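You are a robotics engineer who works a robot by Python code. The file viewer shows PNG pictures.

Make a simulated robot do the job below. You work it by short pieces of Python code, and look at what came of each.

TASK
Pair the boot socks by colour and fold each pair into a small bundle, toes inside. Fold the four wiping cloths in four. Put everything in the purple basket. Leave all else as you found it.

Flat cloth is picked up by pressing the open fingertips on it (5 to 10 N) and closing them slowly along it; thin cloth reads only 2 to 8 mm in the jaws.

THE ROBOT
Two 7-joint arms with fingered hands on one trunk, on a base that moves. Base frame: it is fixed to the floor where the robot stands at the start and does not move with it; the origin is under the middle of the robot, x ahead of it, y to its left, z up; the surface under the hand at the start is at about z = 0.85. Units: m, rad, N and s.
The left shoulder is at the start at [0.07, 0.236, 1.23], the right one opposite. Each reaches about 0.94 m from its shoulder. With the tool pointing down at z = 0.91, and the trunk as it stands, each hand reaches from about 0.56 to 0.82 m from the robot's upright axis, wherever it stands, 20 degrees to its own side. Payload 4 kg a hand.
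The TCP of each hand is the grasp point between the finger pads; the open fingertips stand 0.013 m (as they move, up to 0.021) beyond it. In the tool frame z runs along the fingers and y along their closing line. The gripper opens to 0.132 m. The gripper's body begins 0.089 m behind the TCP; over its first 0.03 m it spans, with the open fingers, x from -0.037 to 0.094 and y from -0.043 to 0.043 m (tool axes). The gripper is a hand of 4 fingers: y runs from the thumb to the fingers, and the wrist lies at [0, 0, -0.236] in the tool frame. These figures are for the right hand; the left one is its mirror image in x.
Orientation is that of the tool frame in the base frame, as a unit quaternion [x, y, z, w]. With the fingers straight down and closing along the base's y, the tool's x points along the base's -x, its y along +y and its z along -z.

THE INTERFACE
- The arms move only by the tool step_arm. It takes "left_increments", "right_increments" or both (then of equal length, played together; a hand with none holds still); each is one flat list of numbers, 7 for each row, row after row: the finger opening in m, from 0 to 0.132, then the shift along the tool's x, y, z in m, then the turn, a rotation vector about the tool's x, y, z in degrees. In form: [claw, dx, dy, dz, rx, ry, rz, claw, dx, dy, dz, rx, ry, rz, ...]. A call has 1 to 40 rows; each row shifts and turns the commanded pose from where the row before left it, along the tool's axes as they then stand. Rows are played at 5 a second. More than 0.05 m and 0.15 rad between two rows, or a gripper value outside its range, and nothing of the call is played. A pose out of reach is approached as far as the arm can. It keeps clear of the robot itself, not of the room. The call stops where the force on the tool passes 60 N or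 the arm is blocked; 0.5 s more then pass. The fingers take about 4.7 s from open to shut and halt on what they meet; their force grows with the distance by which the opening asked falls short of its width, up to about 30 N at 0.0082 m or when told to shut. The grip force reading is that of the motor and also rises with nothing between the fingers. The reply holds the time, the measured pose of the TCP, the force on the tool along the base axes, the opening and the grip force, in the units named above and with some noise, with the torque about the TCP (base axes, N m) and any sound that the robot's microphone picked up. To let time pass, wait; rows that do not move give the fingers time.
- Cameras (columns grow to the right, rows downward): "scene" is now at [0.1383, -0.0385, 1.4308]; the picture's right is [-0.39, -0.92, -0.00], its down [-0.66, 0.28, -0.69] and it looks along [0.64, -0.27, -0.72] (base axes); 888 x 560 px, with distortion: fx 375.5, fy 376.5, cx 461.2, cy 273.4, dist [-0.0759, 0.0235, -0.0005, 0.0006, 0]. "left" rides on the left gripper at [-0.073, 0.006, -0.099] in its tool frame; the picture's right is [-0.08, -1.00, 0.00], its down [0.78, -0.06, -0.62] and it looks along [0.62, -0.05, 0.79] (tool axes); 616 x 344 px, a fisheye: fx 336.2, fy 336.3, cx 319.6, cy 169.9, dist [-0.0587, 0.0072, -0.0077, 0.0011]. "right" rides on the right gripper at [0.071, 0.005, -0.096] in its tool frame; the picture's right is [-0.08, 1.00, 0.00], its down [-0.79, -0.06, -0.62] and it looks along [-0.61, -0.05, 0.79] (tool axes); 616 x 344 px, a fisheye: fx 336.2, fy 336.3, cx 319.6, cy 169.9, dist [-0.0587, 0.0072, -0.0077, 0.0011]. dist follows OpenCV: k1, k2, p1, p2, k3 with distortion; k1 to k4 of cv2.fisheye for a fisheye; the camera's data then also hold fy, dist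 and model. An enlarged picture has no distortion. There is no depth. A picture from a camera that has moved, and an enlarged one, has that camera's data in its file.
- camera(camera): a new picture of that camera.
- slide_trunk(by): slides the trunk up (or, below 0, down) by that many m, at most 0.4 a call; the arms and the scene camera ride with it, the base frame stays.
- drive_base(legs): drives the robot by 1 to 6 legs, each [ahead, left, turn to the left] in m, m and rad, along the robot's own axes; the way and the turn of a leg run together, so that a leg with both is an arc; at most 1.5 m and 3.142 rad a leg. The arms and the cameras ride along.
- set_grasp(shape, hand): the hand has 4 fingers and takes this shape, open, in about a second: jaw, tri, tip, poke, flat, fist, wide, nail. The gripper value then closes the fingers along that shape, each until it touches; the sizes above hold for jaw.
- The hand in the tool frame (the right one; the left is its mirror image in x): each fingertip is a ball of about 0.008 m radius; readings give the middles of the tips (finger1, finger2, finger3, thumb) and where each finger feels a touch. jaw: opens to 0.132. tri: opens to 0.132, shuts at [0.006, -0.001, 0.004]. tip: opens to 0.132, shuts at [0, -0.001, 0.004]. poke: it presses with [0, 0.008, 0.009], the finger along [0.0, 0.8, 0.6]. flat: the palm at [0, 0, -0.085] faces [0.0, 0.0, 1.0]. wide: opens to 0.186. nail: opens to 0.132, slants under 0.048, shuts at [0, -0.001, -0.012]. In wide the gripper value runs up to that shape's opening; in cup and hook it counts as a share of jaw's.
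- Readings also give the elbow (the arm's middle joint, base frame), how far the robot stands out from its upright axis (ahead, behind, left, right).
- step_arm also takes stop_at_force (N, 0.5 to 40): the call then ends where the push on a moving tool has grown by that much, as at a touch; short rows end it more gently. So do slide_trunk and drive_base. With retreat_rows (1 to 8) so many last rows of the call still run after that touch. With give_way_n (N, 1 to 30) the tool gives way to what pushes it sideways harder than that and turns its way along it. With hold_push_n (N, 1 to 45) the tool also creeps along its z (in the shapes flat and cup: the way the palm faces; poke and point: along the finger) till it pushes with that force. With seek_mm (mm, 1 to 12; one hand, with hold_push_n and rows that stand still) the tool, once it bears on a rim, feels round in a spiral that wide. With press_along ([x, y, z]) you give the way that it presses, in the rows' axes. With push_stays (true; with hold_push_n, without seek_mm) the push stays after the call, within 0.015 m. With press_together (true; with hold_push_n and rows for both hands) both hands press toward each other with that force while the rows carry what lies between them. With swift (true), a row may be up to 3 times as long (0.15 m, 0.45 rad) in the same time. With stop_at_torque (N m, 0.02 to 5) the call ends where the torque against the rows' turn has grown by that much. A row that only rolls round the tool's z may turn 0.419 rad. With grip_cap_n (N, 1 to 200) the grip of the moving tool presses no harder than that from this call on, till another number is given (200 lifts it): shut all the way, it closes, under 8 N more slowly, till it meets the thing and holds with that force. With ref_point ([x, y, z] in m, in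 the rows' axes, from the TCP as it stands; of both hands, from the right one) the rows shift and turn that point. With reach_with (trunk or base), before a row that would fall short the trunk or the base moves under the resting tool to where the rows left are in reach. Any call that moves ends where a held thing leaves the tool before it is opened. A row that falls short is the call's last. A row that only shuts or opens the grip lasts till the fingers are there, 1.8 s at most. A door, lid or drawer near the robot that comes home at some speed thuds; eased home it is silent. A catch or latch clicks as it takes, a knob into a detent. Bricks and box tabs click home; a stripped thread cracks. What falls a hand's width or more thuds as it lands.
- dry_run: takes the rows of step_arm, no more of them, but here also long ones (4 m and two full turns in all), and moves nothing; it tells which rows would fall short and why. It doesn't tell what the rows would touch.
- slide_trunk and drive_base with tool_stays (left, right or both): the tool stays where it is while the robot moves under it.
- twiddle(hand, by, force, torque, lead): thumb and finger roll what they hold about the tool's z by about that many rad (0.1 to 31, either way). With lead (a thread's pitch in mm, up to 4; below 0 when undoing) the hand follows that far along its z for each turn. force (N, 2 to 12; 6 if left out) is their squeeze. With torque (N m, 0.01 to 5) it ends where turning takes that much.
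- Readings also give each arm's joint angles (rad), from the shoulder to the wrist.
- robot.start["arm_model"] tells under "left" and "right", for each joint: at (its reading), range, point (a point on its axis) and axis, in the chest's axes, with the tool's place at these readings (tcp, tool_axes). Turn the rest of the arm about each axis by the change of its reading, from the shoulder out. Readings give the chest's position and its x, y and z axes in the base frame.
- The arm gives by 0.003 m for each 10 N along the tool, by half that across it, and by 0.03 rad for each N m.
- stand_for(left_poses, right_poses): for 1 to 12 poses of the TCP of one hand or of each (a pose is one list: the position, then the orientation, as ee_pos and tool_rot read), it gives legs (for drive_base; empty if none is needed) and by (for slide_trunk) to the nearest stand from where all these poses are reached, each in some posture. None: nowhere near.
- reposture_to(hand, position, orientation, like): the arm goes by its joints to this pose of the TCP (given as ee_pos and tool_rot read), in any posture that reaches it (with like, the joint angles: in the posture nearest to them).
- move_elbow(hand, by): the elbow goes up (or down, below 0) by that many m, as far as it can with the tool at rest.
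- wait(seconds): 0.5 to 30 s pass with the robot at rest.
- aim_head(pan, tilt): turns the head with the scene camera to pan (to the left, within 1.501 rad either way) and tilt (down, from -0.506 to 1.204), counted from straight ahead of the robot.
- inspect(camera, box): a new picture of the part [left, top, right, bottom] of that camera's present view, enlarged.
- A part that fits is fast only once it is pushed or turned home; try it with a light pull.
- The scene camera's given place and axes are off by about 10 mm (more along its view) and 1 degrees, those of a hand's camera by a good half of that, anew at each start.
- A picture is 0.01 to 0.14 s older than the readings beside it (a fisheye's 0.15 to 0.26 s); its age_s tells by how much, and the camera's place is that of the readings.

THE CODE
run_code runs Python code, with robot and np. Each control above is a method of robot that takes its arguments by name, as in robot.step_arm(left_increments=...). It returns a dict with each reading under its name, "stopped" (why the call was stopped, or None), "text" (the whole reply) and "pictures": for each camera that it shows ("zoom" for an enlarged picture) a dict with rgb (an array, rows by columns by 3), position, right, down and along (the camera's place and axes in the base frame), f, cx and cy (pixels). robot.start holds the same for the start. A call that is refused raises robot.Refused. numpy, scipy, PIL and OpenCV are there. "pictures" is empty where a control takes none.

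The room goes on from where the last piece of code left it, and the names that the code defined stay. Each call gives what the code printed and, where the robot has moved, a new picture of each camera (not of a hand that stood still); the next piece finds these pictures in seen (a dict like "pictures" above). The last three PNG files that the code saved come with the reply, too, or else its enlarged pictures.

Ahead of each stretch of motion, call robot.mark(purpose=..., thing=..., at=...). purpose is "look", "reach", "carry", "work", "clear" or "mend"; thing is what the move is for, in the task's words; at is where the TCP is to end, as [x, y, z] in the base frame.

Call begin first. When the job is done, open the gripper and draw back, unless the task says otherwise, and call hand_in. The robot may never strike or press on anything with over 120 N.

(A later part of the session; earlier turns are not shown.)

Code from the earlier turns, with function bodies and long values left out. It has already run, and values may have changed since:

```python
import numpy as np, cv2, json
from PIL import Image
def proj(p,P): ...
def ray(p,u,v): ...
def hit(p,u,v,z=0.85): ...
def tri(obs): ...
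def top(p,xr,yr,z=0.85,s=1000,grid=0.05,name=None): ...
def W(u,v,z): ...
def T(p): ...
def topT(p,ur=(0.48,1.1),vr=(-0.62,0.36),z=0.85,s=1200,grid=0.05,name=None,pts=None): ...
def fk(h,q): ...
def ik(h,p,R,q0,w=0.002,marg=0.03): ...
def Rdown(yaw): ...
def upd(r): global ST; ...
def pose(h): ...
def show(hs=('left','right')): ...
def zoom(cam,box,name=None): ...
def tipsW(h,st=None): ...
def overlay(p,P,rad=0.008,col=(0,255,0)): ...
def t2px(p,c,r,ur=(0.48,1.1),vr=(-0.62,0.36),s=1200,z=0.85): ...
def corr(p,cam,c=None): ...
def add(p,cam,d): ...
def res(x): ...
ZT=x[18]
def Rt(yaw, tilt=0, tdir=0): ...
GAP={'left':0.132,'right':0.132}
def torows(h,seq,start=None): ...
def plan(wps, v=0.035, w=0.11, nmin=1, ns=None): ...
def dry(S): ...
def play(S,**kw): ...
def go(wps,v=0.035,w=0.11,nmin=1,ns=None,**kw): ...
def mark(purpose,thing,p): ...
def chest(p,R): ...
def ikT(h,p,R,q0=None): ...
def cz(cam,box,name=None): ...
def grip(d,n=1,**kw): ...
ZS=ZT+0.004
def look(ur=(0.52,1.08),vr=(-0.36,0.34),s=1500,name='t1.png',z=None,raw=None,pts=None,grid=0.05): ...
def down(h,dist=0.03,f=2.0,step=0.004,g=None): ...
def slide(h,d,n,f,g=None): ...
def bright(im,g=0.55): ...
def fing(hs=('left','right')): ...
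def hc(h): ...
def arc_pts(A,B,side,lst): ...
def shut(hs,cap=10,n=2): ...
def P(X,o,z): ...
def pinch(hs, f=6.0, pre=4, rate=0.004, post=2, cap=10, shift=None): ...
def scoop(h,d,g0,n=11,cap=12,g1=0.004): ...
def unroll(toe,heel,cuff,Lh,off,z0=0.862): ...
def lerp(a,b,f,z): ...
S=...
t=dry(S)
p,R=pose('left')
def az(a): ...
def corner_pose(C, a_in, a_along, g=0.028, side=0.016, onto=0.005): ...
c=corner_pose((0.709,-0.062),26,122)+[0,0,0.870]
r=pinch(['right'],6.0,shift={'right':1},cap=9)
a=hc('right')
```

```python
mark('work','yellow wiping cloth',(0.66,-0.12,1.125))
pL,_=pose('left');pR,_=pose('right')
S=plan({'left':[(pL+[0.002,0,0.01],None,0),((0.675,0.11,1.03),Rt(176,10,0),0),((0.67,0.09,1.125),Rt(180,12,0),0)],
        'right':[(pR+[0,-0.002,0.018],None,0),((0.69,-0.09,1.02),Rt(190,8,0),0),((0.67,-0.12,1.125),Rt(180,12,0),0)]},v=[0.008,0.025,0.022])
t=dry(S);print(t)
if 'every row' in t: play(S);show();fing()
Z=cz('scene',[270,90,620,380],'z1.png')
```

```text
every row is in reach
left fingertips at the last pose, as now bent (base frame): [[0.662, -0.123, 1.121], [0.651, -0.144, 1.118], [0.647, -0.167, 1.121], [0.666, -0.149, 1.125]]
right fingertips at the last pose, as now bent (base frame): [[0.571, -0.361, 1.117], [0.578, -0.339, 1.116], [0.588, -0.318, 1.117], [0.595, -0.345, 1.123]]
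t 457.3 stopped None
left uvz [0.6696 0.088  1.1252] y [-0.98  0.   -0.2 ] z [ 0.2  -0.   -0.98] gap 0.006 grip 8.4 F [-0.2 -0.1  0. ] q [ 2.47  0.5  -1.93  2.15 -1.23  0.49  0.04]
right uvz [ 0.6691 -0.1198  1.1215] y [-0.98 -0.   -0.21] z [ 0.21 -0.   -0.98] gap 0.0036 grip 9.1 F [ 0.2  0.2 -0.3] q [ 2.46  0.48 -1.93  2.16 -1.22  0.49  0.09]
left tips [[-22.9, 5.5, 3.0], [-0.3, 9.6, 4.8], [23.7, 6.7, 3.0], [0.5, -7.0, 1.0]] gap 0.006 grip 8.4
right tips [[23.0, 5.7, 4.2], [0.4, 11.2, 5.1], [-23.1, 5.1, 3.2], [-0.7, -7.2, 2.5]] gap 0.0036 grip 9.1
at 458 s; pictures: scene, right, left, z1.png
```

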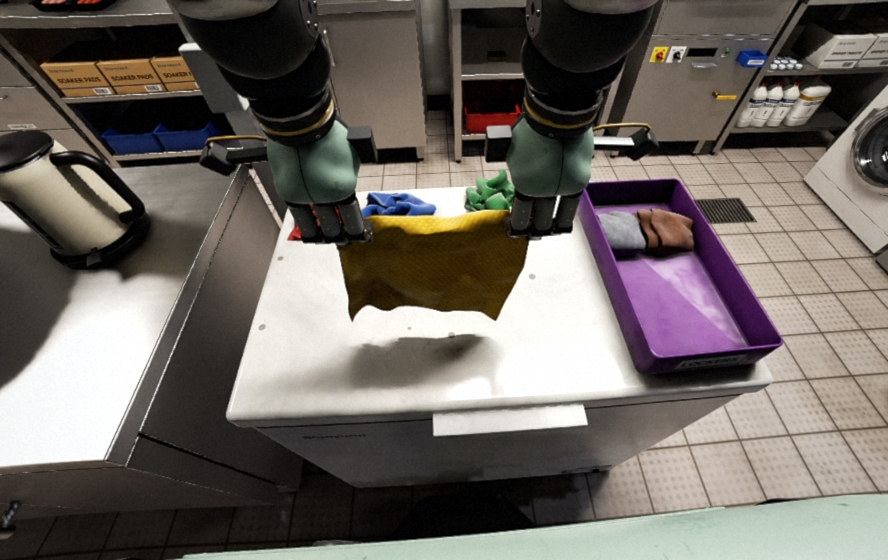

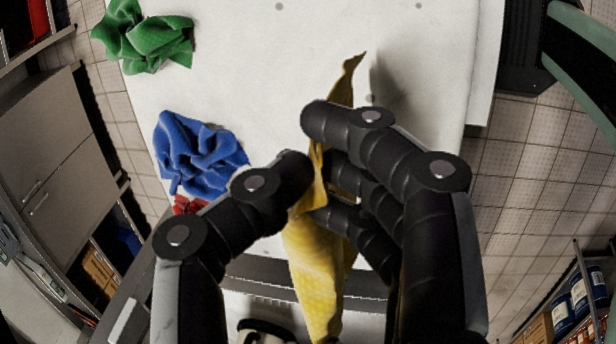

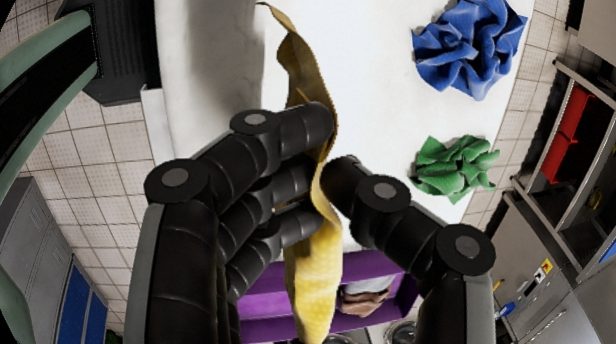

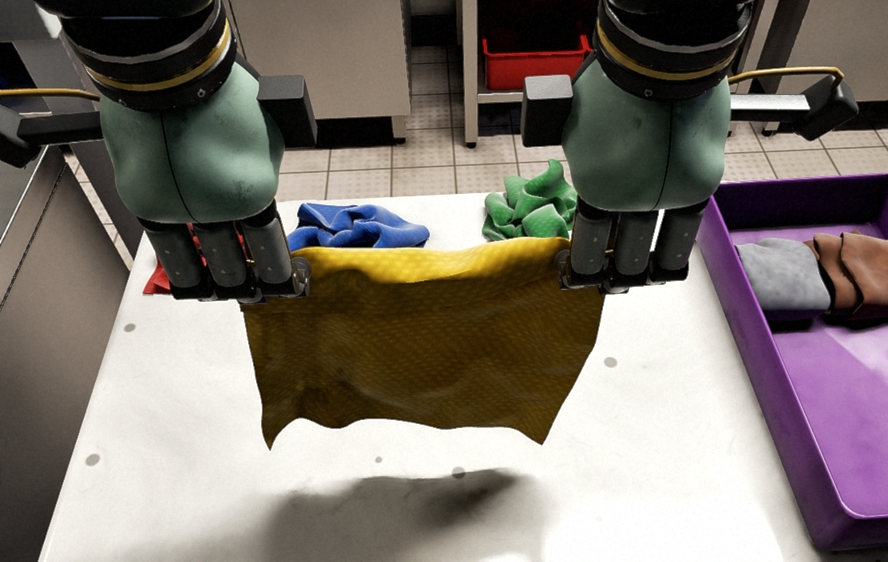

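```python
pr=corr(seen['right'],'right');pl=corr(seen['left'],'left')
X,e=tri([(Z,543,446),(pr,366,52)]);br=T(X);print(br.round(3),np.round(e,4))
X,e=tri([(Z,270,450),(pl,257,3)]);bl=T(X);print(bl.round(3),np.round(e,4),np.linalg.norm(bl-br))
```

```text
[ 0.664 -0.1    0.892] [0.0028 0.0028]
[0.651 0.123 0.932] [0. 0.] 0.22640848527964086
at 458 s; pictures: none, as the robot has not moved
```

```python
print(T(hit(Z,270,450,0.918)).round(3))
HL,HR=0.204,0.230;vL,vR=0.085,-0.127
def lay_wps(H,v,ub=0.60,tilt=6):
    R=Rt(180,tilt,0)
    return [((ub+0.005,v,ZT+H+0.02),R,0),((ub+0.02,v,ZT+H-0.005),R,0),((ub+0.09,v,ZT+H-0.058),R,0),((ub+0.165,v,ZT+H-0.122),R,0)]
mark('work','yellow wiping cloth',(0.765,vR,ZT+HR-0.122))
S=plan({'left':lay_wps(HL,vL),'right':lay_wps(HR,vR)},v=[0.018,0.01,0.016,0.016])
t=dry(S);print(t)
if 'every row' in t: play(S);show();fing()
Z=look(ur=(0.54,0.84),vr=(-0.22,0.2),s=2400,raw='z1.png',z=ZT+0.002,grid=0.025)
```

```text
[0.659 0.127 0.918]
every row is in reach
left fingertips at the last pose, as now bent (base frame): [[0.752, -0.158, 0.932], [0.741, -0.179, 0.929], [0.736, -0.201, 0.932], [0.756, -0.184, 0.935]]
right fingertips at the last pose, as now bent (base frame): [[0.662, -0.402, 0.957], [0.666, -0.379, 0.956], [0.679, -0.359, 0.958], [0.682, -0.385, 0.961]]
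t 464.0 stopped None
left uvz [0.7674 0.0862 0.9359] y [-0.99 -0.01 -0.11] z [ 0.11  0.   -0.99] gap 0.006 grip 8.6 F [-0.2 -0.1  0.3] q [ 2.04  0.35 -2.17  1.8  -1.04  0.22 -0.16]
right uvz [ 0.7667 -0.1281  0.9622] y [-0.99  0.   -0.11] z [ 0.11 -0.   -0.99] gap 0.0003 grip 9.0 F [-0.1 -0.  -0.4] q [ 2.09  0.37 -2.15  1.82 -1.07  0.26 -0.15]
left tips [[-22.9, 5.5, 3.0], [-0.3, 9.6, 4.8], [23.7, 6.7, 3.0], [0.5, -7.0, 1.0]] gap 0.006 grip 8.6
right tips [[23.0, 4.2, 4.3], [-0.3, 11.5, 6.4], [-22.3, 3.2, 4.5], [0.1, -5.7, 2.3]] gap 0.0003 grip 9.0
at 464 s; pictures: scene, right, left, z1.png, t1.png
```

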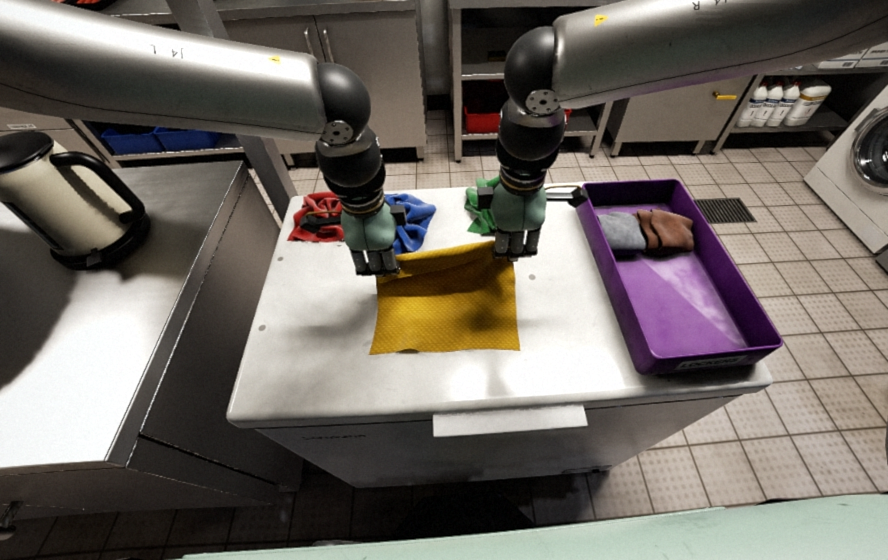

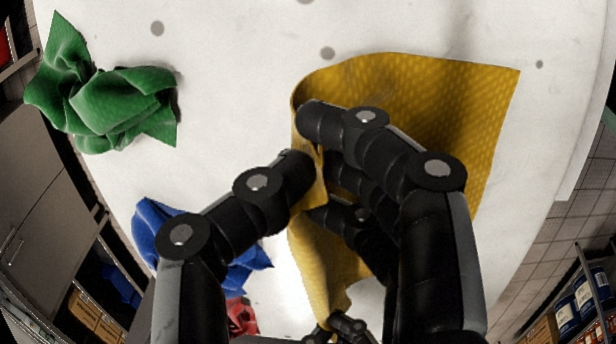

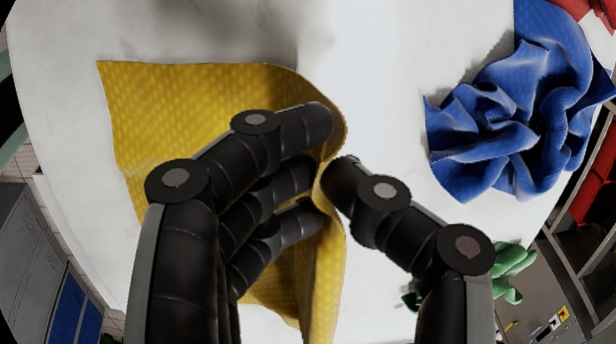

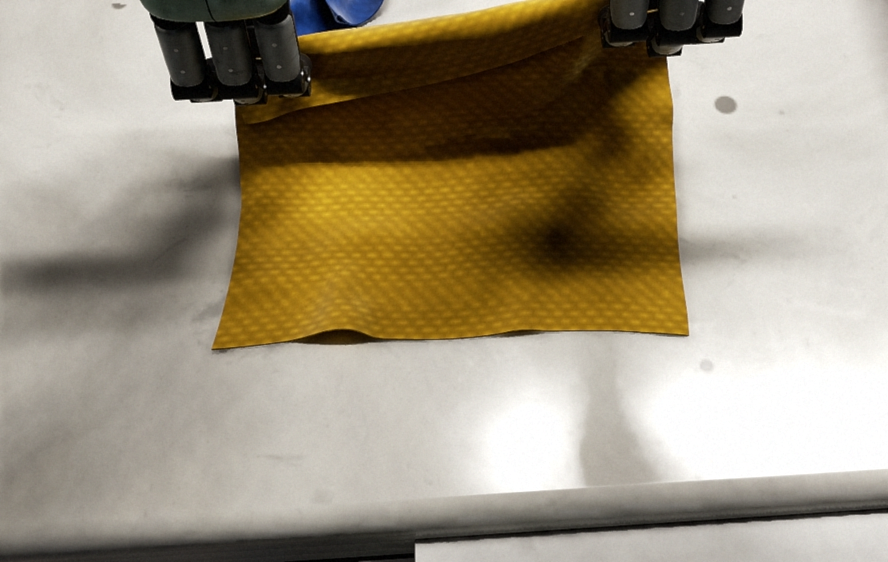

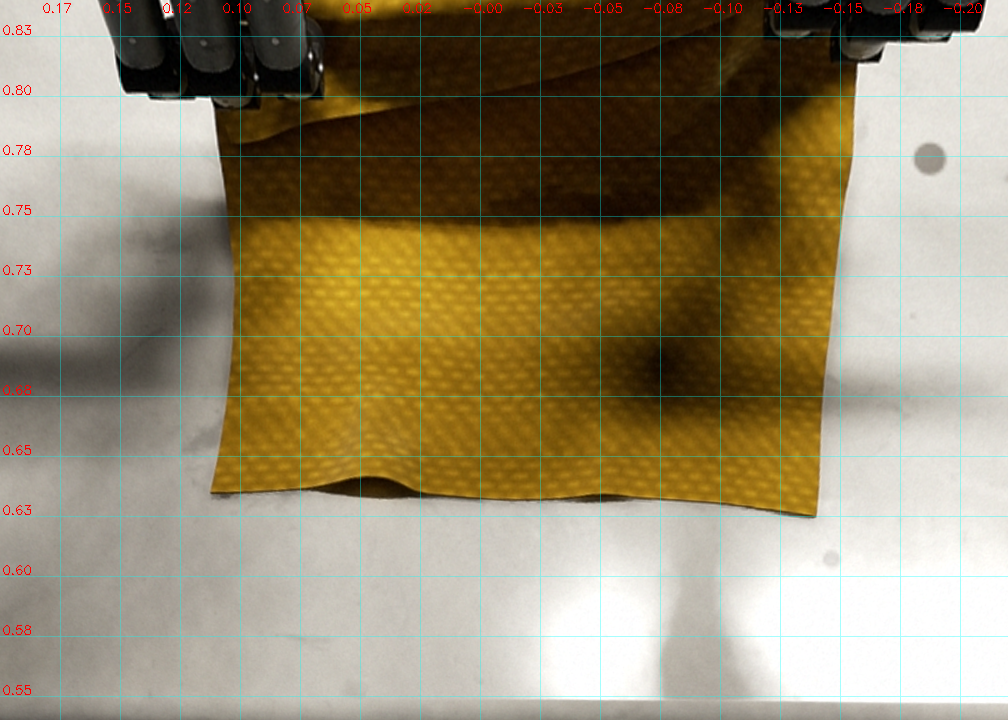

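```python
def back_wps(h,ue,v):
    p,_=pose(h)
    return [((ue+0.6*(p[0]-ue),p[1]*0.6+v*0.4,p[2]-0.004),Rt(180,2,0),0),((ue+0.012,v,ZT+0.066),Rt(180,8,180),0),((ue-0.010,v,ZT+0.046),Rt(180,10,180),0),((ue-0.002,v,ZT+0.026),Rt(180,4,180),0),((ue,v,ZT+0.019),Rt(180),0)]
mark('work','yellow wiping cloth',(0.659,-0.125,ZT+0.019))
go({'left':back_wps('left',0.692,0.090),'right':back_wps('right',0.659,-0.125)},v=[0.015,0.015,0.012,0.008,0.006]);show();fing()
Z=look(ur=(0.54,0.84),vr=(-0.22,0.2),s=2400,raw='z1.png',z=ZT+0.004,grid=0.025)
```

```text
t 467.4 stopped None
left uvz [0.691  0.0905 0.8723] y [-1.  0.  0.] z [-0.    0.01 -1.  ] gap 0.006 grip 8.8 F [-0.  -0.5  0.5] q [ 1.94  0.38 -2.2   1.94 -1.01  0.15 -0.08]
right uvz [ 0.6578 -0.1246  0.872 ] y [-1.  0.  0.] z [-0.  0. -1.] gap 0.0006 grip 9.2 F [ 0.  -0.1 -0.6] q [ 1.95  0.39 -2.19  2.06 -1.    0.09  0.03]
left tips [[-22.9, 5.5, 3.0], [-0.3, 9.6, 4.8], [23.7, 6.7, 3.0], [0.5, -7.0, 1.0]] gap 0.006 grip 8.8
right tips [[23.0, 4.2, 4.3], [0.1, 12.3, 6.4], [-23.0, 3.7, 3.3], [0.1, -5.7, 2.3]] gap 0.0006 grip 9.2
at 467 s; pictures: scene, right, left, z1.png, t1.png
```

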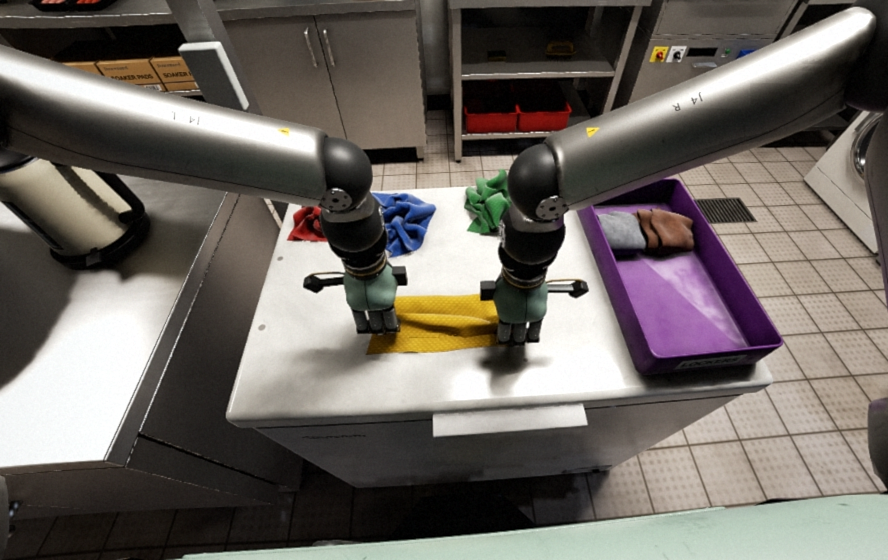

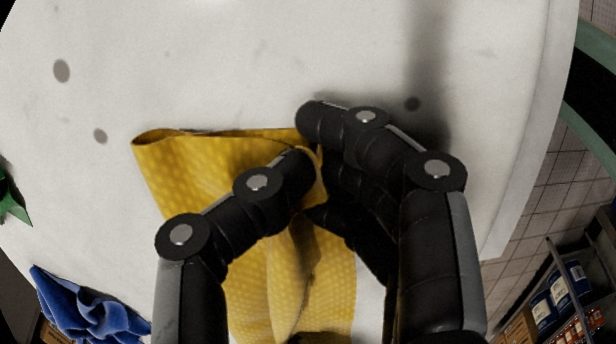

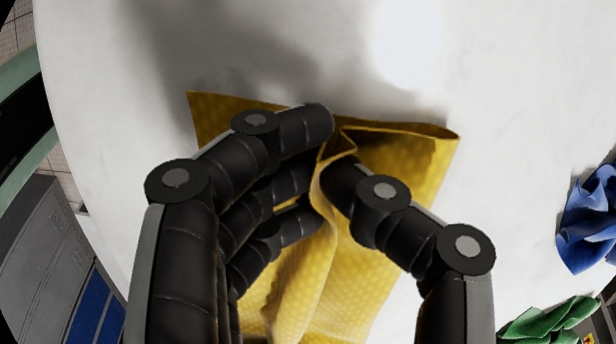

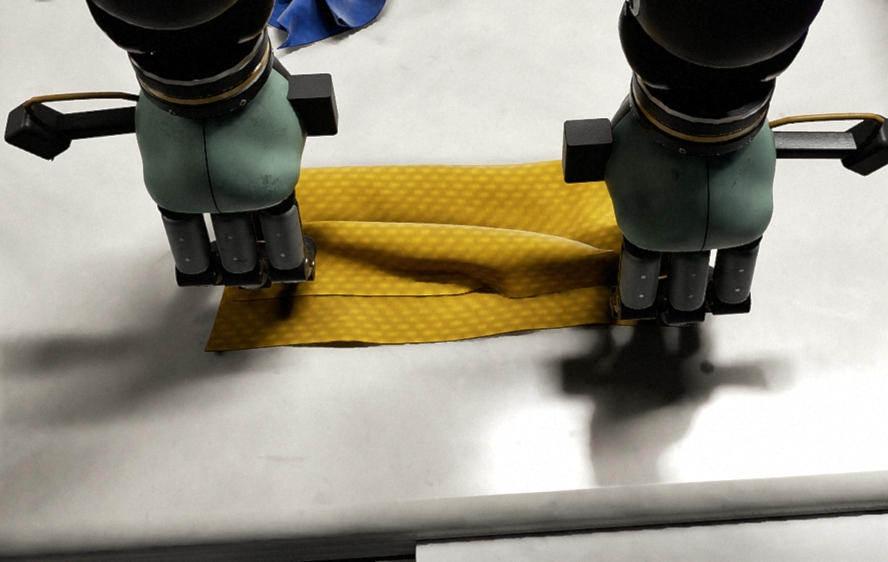

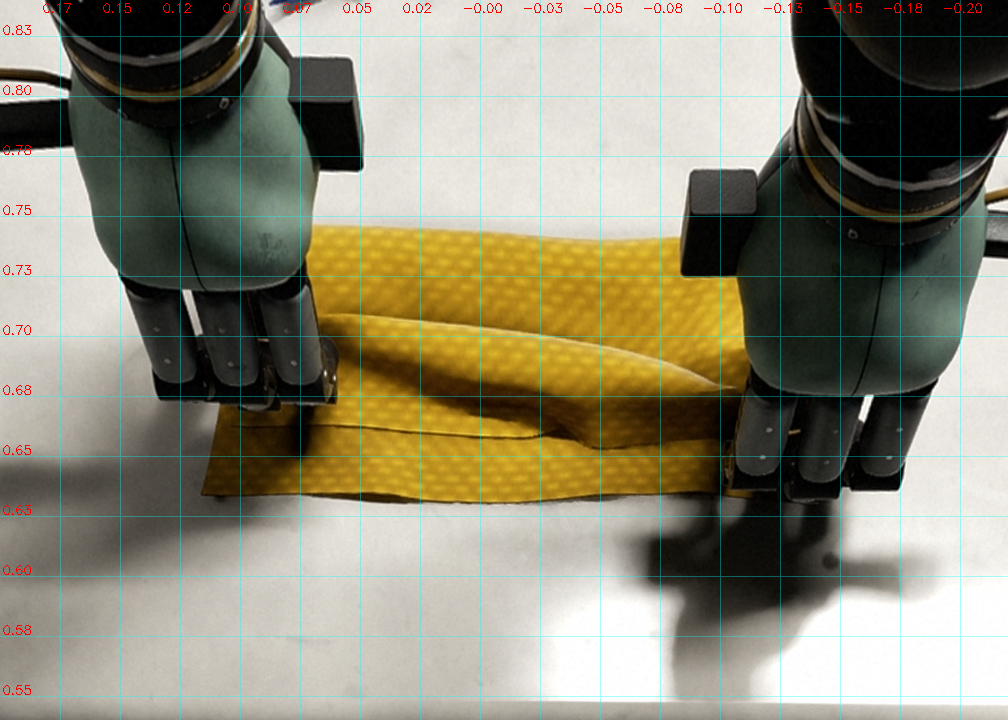

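```python
def spread(d,f=2.5,pre=4,n=9):
    # d: {hand:(opening, shift along the tool's y)}
    kw={}
    for h,(g,s) in d.items():
        R=pose(h)[1];y=R[:,1].copy();y[2]=0;y/=np.linalg.norm(y);dd=R.T@y*s/n
        rows=[[0]*7]*pre+[[gg,*dd,0,0,0] for gg in np.linspace(0.006,g,n)]+[[g,0,0,0,0,0,0]]
        kw[h+'_increments']=[float(x) for r_ in rows for x in r_];GAP[h]=g
    r=upd(robot.step_arm(hold_push_n=f,**kw))
    if r['stopped']: print('STOP',r['stopped'])
    return r
r=spread({'left':(0.040,0.008),'right':(0.034,0.008)});show()
mark('clear','yellow wiping cloth',(0.69,-0.25,0.95))
pL,_=pose('left');pR,_=pose('right')
go({'left':[(pL+[0,0,0.025],None,None),((0.69,0.17,0.945),Rt(215),0.03)],'right':[(pR+[0,0,0.025],None,None),((0.69,-0.22,0.95),Rt(145),0.03)]},v=[0.012,0.025],w=0.13)
Z=look(ur=(0.54,0.84),vr=(-0.22,0.2),s=2400,raw='z1.png',z=ZT+0.004,grid=0.025)
```

```text
t 472.3 stopped None
left uvz [0.683  0.0905 0.8678] y [-1.  0.  0.] z [-0.  0. -1.] gap 0.0411 grip 0.1 F [ 0.2 -0.3  3.3] q [ 1.93  0.38 -2.2   1.96 -1.01  0.13 -0.06]
right uvz [ 0.65   -0.1242  0.8678] y [-1. -0. -0.] z [ 0. -0. -1.] gap 0.0348 grip 0.1 F [0.  0.  2.7] q [ 1.93  0.39 -2.18  2.09 -1.    0.07  0.05]
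at 474 s; pictures: scene, right, left, z1.png, t1.png
```

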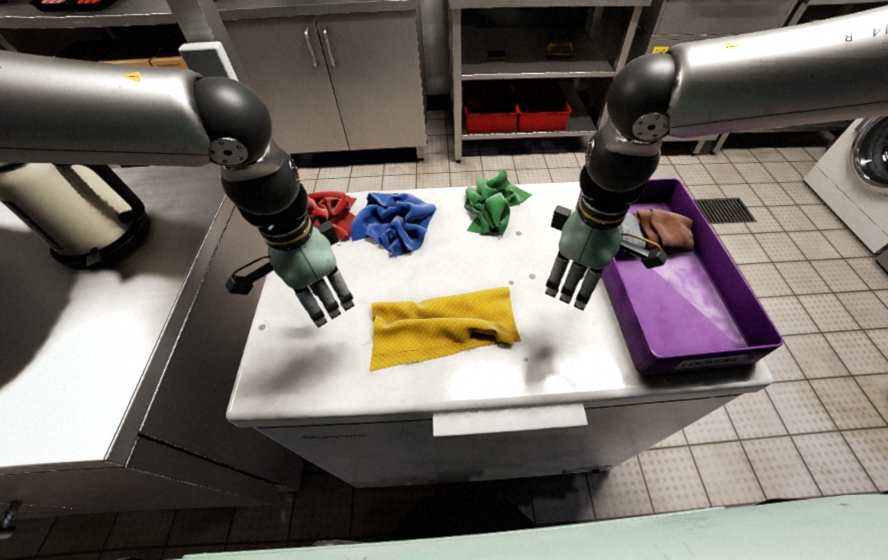

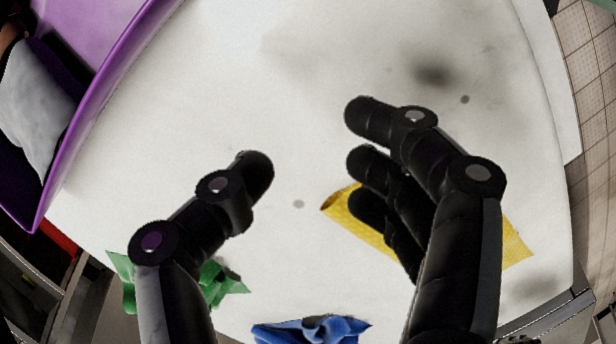

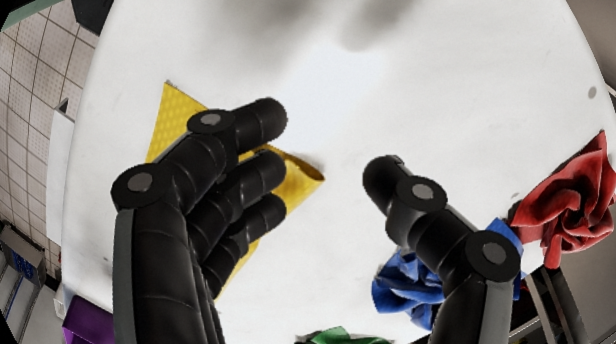

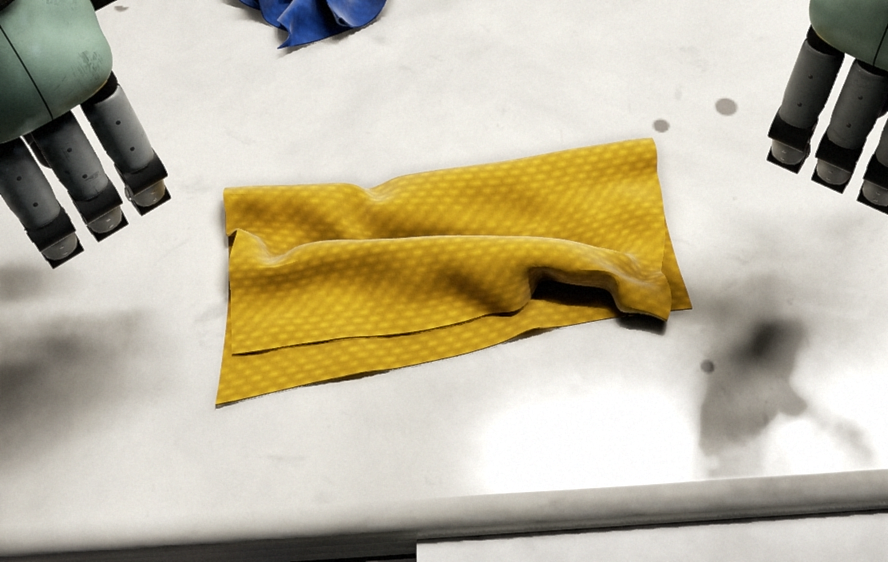

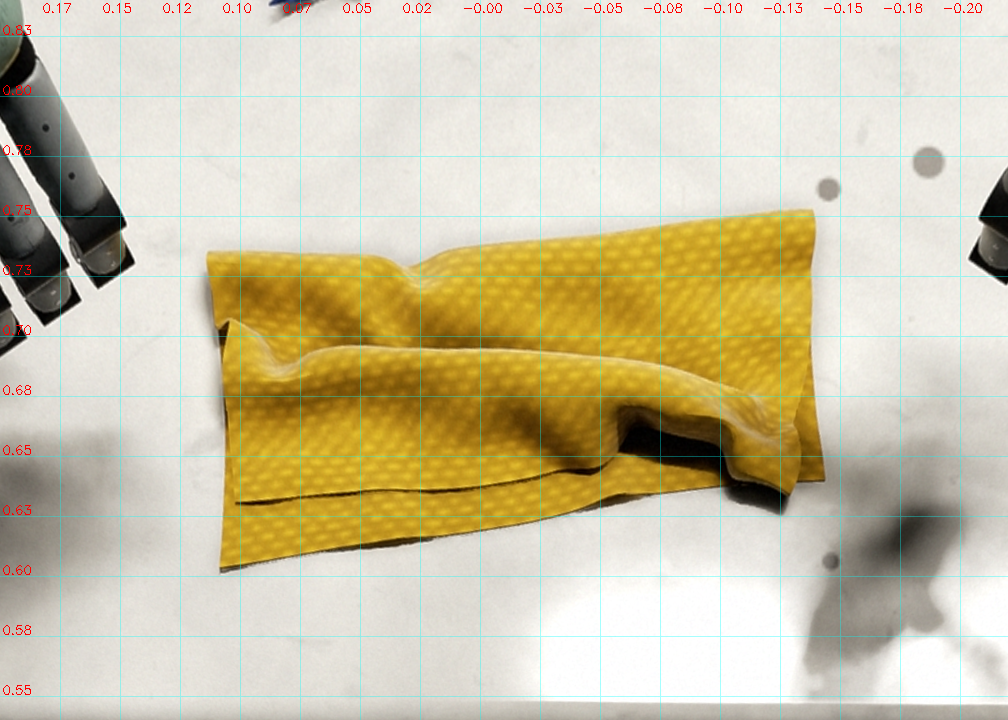

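```python
Rg=Rt(180,12,180)
cL=np.array([0.734-0.010,0.092,0.875]);cR=np.array([0.749-0.010,-0.120,0.875])
mark('mend','yellow wiping cloth',cR)
go({'left':[(cL+[0.003,0.005,0.035],Rg,0.028),(cL,Rg,0.028)],'right':[(cR+[0.003,-0.005,0.035],Rg,0.028),(cR,Rg,0.028)]},v=[0.025,0.01],w=0.13)
r=pinch(['left','right'],4.5,shift={'left':1,'right':1},cap=9);show();fing()
a=np.vstack([bright(hc('left')['rgb'],0.7),bright(hc('right')['rgb'],0.7)]);Image.fromarray(cv2.resize(a,None,fx=1.4,fy=1.4)).save('z1.png')
pL,_=pose('left');pR,_=pose('right')
if not r['stopped']:
    go({'left':[(pL+[0,0,0.018],None,0),((0.74,0.092,0.95),Rt(180,4,180),0),((0.775,0.092,0.985),Rt(180),0)],'right':[(pR+[0,0,0.018],None,0),((0.745,-0.122,0.95),Rt(180,4,180),0),((0.775,-0.123,0.985),Rt(180),0)]},v=[0.008,0.018,0.015]);fing()
Z=cz('scene',[300,150,600,380],'z2.png')
```

```text
t 479.6 stopped None
left uvz [0.7106 0.0922 0.8651] y [-0.98  0.01  0.21] z [-0.21  0.01 -0.98] gap 0.0087 grip 9.3 F [1.2 0.  5.8] q [ 1.88  0.3  -2.23  1.67 -1.04  0.44 -0.26]
right uvz [ 0.727  -0.119   0.8686] y [-0.98  0.01  0.2 ] z [-0.2  -0.   -0.98] gap 0.0006 grip 4.1 F [0.6 1.  3.8] q [ 1.88  0.26 -2.23  1.6  -1.04  0.48 -0.25]
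left tips [[-22.1, 9.1, 4.2], [0.3, 11.0, 3.5], [23.2, 9.1, 4.4], [0.5, -8.4, 0.1]] gap 0.0087 grip 9.3
right tips [[23.2, 2.9, 4.6], [-0.7, 8.5, 5.3], [-23.4, 2.7, 5.8], [-0.3, -12.7, 2.9]] gap 0.0006 grip 4.1
left tips [[-22.9, 4.7, 4.3], [-0.1, 10.5, 4.9], [22.8, 4.2, 4.4], [-0.5, -6.3, 1.1]] gap 0.003 grip 9.3
right tips [[22.8, -0.8, 2.5], [0.2, 8.1, 4.8], [-23.3, -1.9, 2.8], [-0.6, -9.1, 1.7]] gap 0.0 grip 9.0
at 484 s; pictures: scene, right, left, z1.png, z2.png
```

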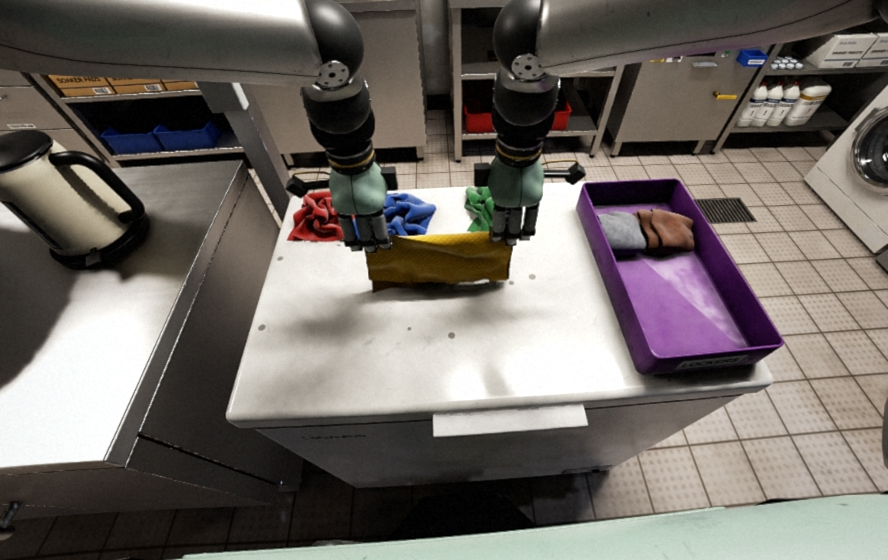

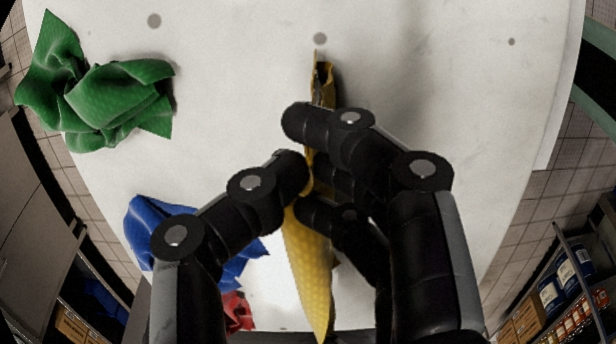

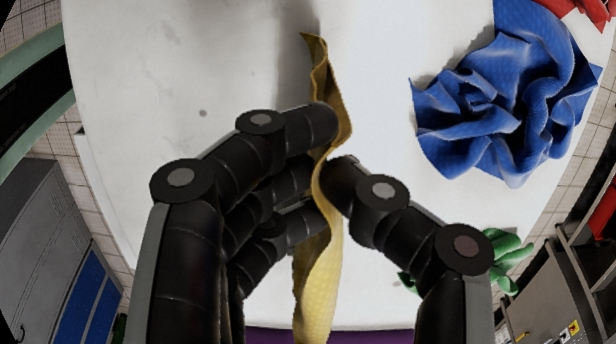

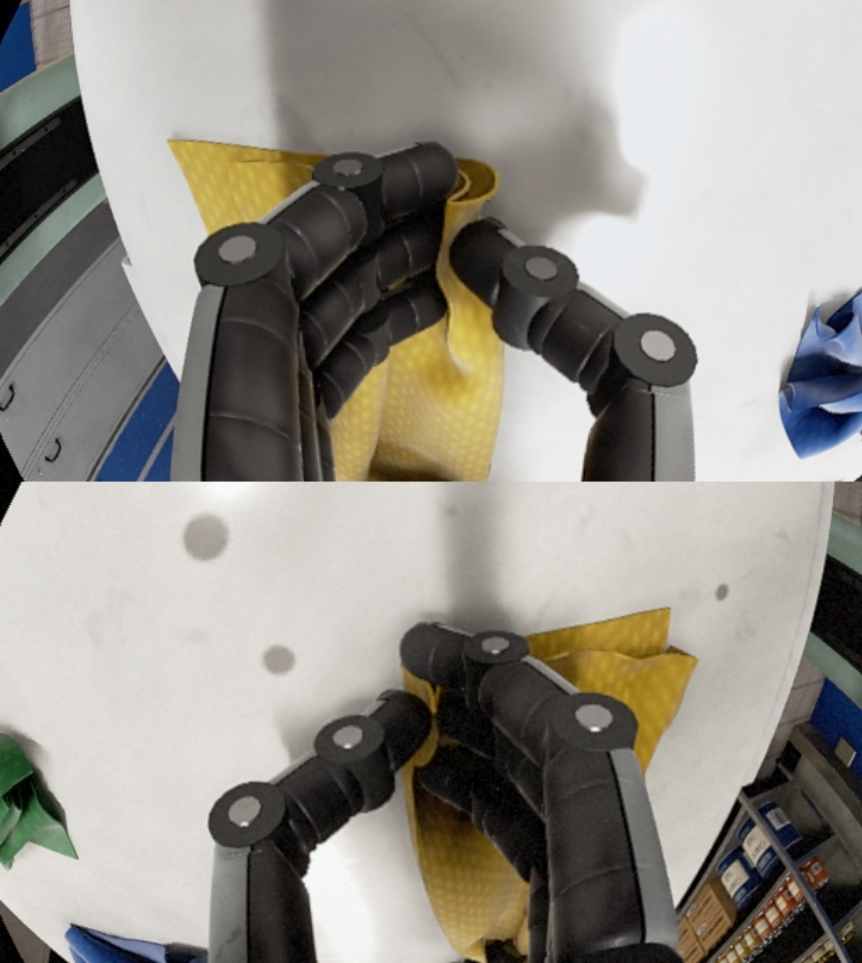

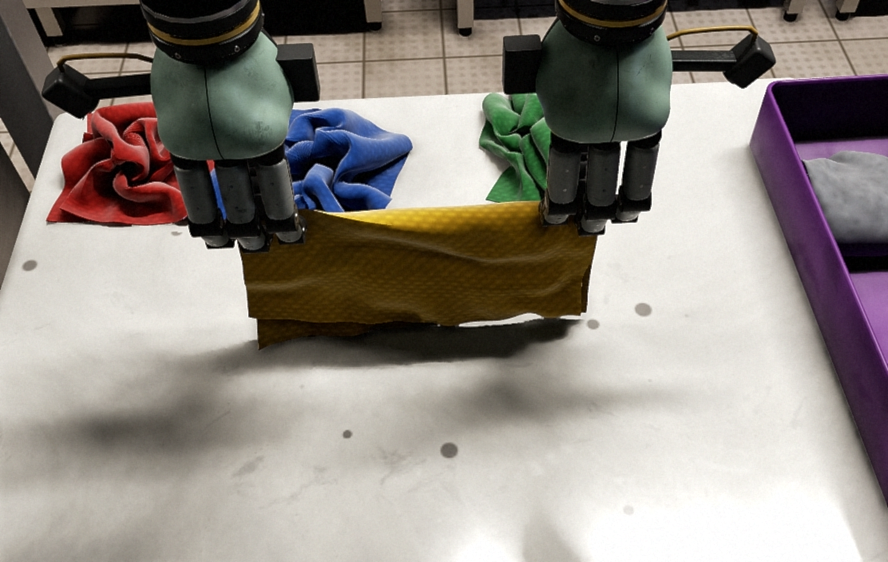

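```python
show()
```

```text
t 483.4 stopped None
left uvz [0.775  0.0914 0.9829] y [-1.   -0.    0.01] z [-0.01 -0.   -1.  ] gap 0.003 grip 9.3 F [-0.1 -0.4  0. ] q [ 2.1   0.33 -2.16  1.66 -1.12  0.47 -0.28]
right uvz [ 0.7747 -0.1242  0.9831] y [-1. -0.  0.] z [-0.  0. -1.] gap 0.0 grip 9.0 F [ 0.1  0.1 -0.1] q [ 2.11  0.31 -2.17  1.67 -1.1   0.47 -0.25]
at 484 s; pictures: none, as the robot has not moved
```

```python
from PIL import Image
sc=robot.camera(camera='scene')['pictures']['scene'];Image.fromarray(sc['rgb']).save('s0.png')
Z=cz('scene',[230,150,680,500],'z1.png')
L=hc('left');R_=hc('right')
Image.fromarray(np.vstack([L['rgb'],R_['rgb']])).save('h.png')
```

```text
at 484 s; pictures: s0.png, z1.png, h.png
```

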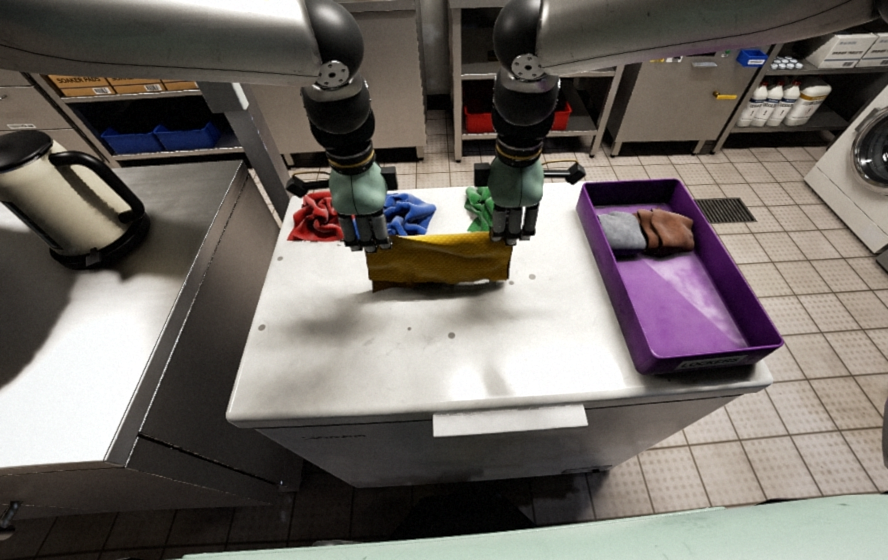

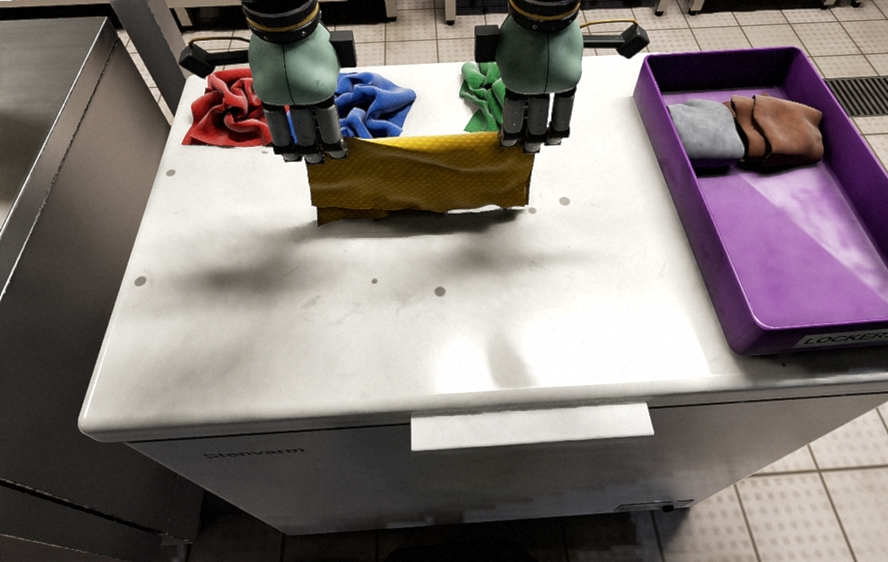

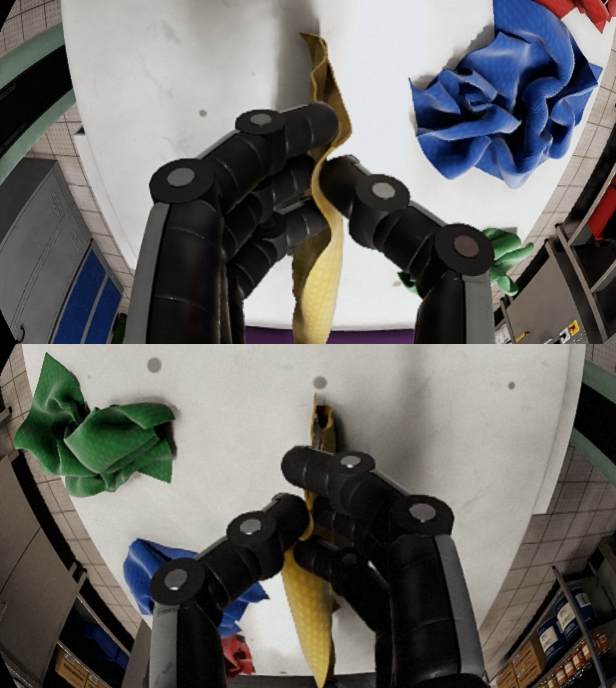

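```python
mark('work','yellow wiping cloth',(0.655,0.0,0.882))
def ld(v): return [((0.765,v,0.968),Rt(180,4,0),0),((0.725,v,0.932),Rt(180,12,0),0),((0.683,v,0.898),Rt(180,20,0),0),((0.655,v,0.881),Rt(180,24,0),0)]
S=plan({'left':ld(0.0915),'right':ld(-0.124)},v=0.016,w=0.08)
print(dry(S))
play(S);show()
Z=cz('scene',[280,200,620,440],'z1.png')
L=hc('left');R_=hc('right')
Image.fromarray(np.vstack([L['rgb'],R_['rgb']])).save('h.png')
```

```text
every row is in reach
left fingertips at the last pose, as now bent (base frame): [[0.652, -0.115, 0.874], [0.64, -0.136, 0.871], [0.637, -0.159, 0.875], [0.653, -0.14, 0.882]]
right fingertips at the last pose, as now bent (base frame): [[0.567, -0.363, 0.879], [0.568, -0.339, 0.874], [0.584, -0.32, 0.88], [0.581, -0.344, 0.884]]
t 486.4 stopped None
left uvz [0.6553 0.0924 0.8801] y [-0.91 -0.   -0.41] z [ 0.41  0.   -0.91] gap 0.0027 grip 9.0 F [ 0.1 -0.3  0.1] q [ 1.96  0.31 -2.24  2.35 -1.07 -0.48  0.35]
right uvz [ 0.6546 -0.1239  0.8815] y [-0.91 -0.01 -0.4 ] z [ 0.4   0.   -0.91] gap 0.0 grip 9.3 F [-0.1  0.1 -0.1] q [ 1.97  0.28 -2.23  2.35 -1.07 -0.46  0.39]
at 486 s; pictures: scene, right, left, z1.png, h.png
```

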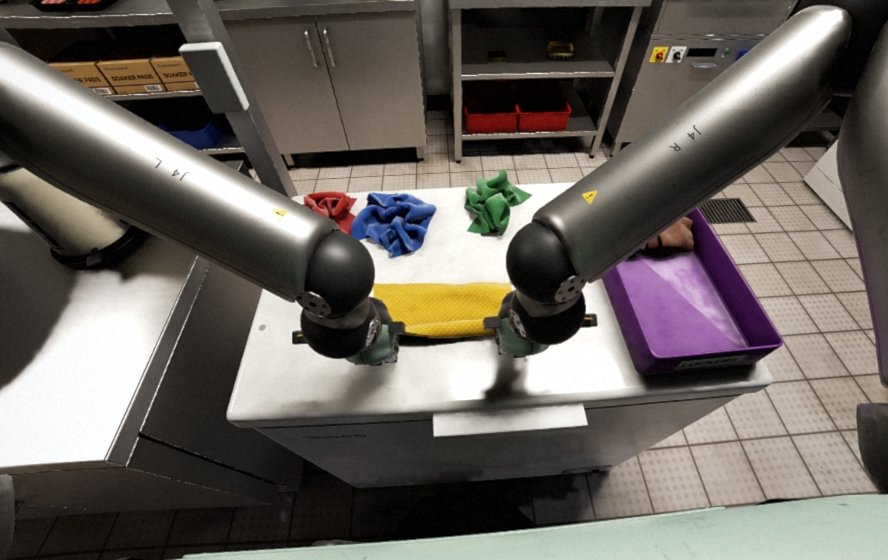

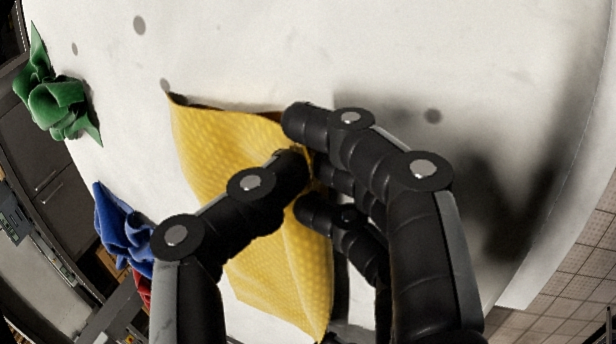

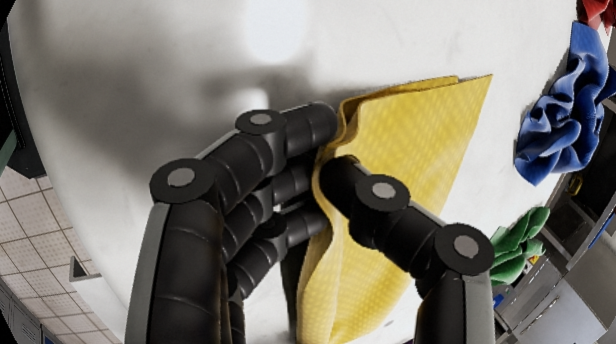

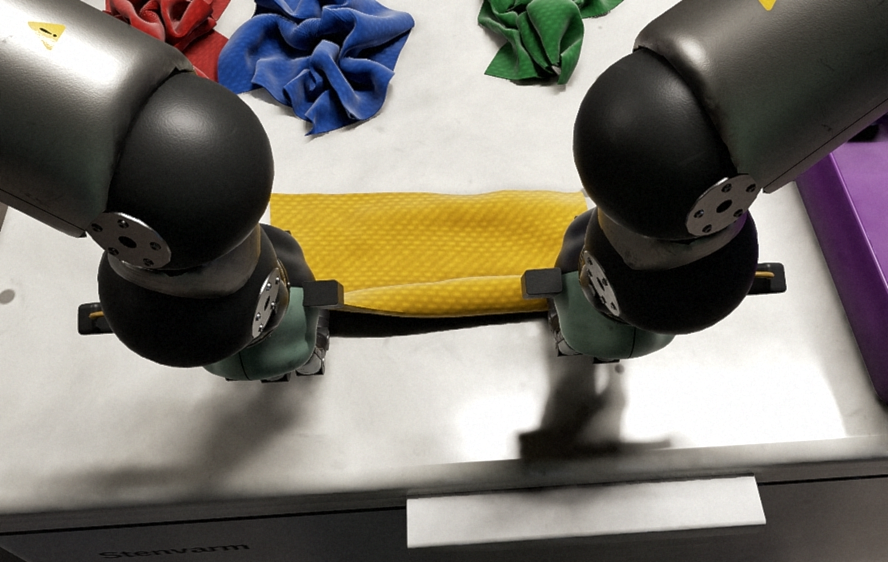

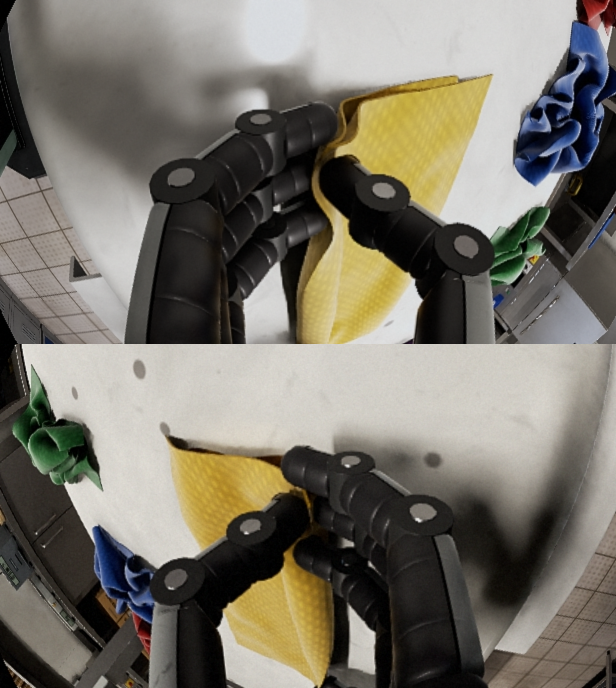

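```python
mark('clear','yellow wiping cloth',(0.62,0.0,0.90))
def rel(v): return [((0.651,v,0.881),Rt(180,24,0),0.03),((0.640,v,0.882),Rt(180,23,0),0.03),((0.622,v,0.890),Rt(180,20,0),0.035),((0.618,v,0.92),Rt(180,16,0),0.045)]
S=plan({'left':rel(0.0915)+[((0.66,0.17,0.97),Rt(185,8,0),0.03),((0.72,0.27,0.99),Rt(190,0,0),0.028)],
        'right':rel(-0.124)+[((0.66,-0.13,0.96),Rt(155,8,0),0.05),((0.70,-0.13,0.975),Rt(125,0,0),0.05)]},v=[0.004,0.005,0.009,0.018,0.035,0.035],w=0.12,ns=[3,2,1,1,1,1])
print(dry(S)[:60])
play(S);show()
Z=look(ur=(0.56,0.86),vr=(-0.22,0.2),s=2200,raw='z1.png')
```

```text
every row is in reach
left fingertips at the last pose, as n
t 490.5 stopped None
left uvz [0.7189 0.2706 0.9909] y [-0.98 -0.18 -0.01] z [ 0.01  0.   -1.  ] gap 0.0282 grip 0.0 F [ 0.1 -0.7  0.2] q [ 2.28  0.79 -2.32  1.94 -1.2   0.36 -0.36]
right uvz [ 0.6993 -0.13    0.9753] y [-0.57  0.82 -0.  ] z [ 0. -0. -1.] gap 0.0495 grip 0.0 F [-0.   0.3 -0.1] q [ 2.1   0.44 -2.06  1.97 -1.16  0.34  0.89]
at 490 s; pictures: scene, right, left, z1.png, t1.png
```

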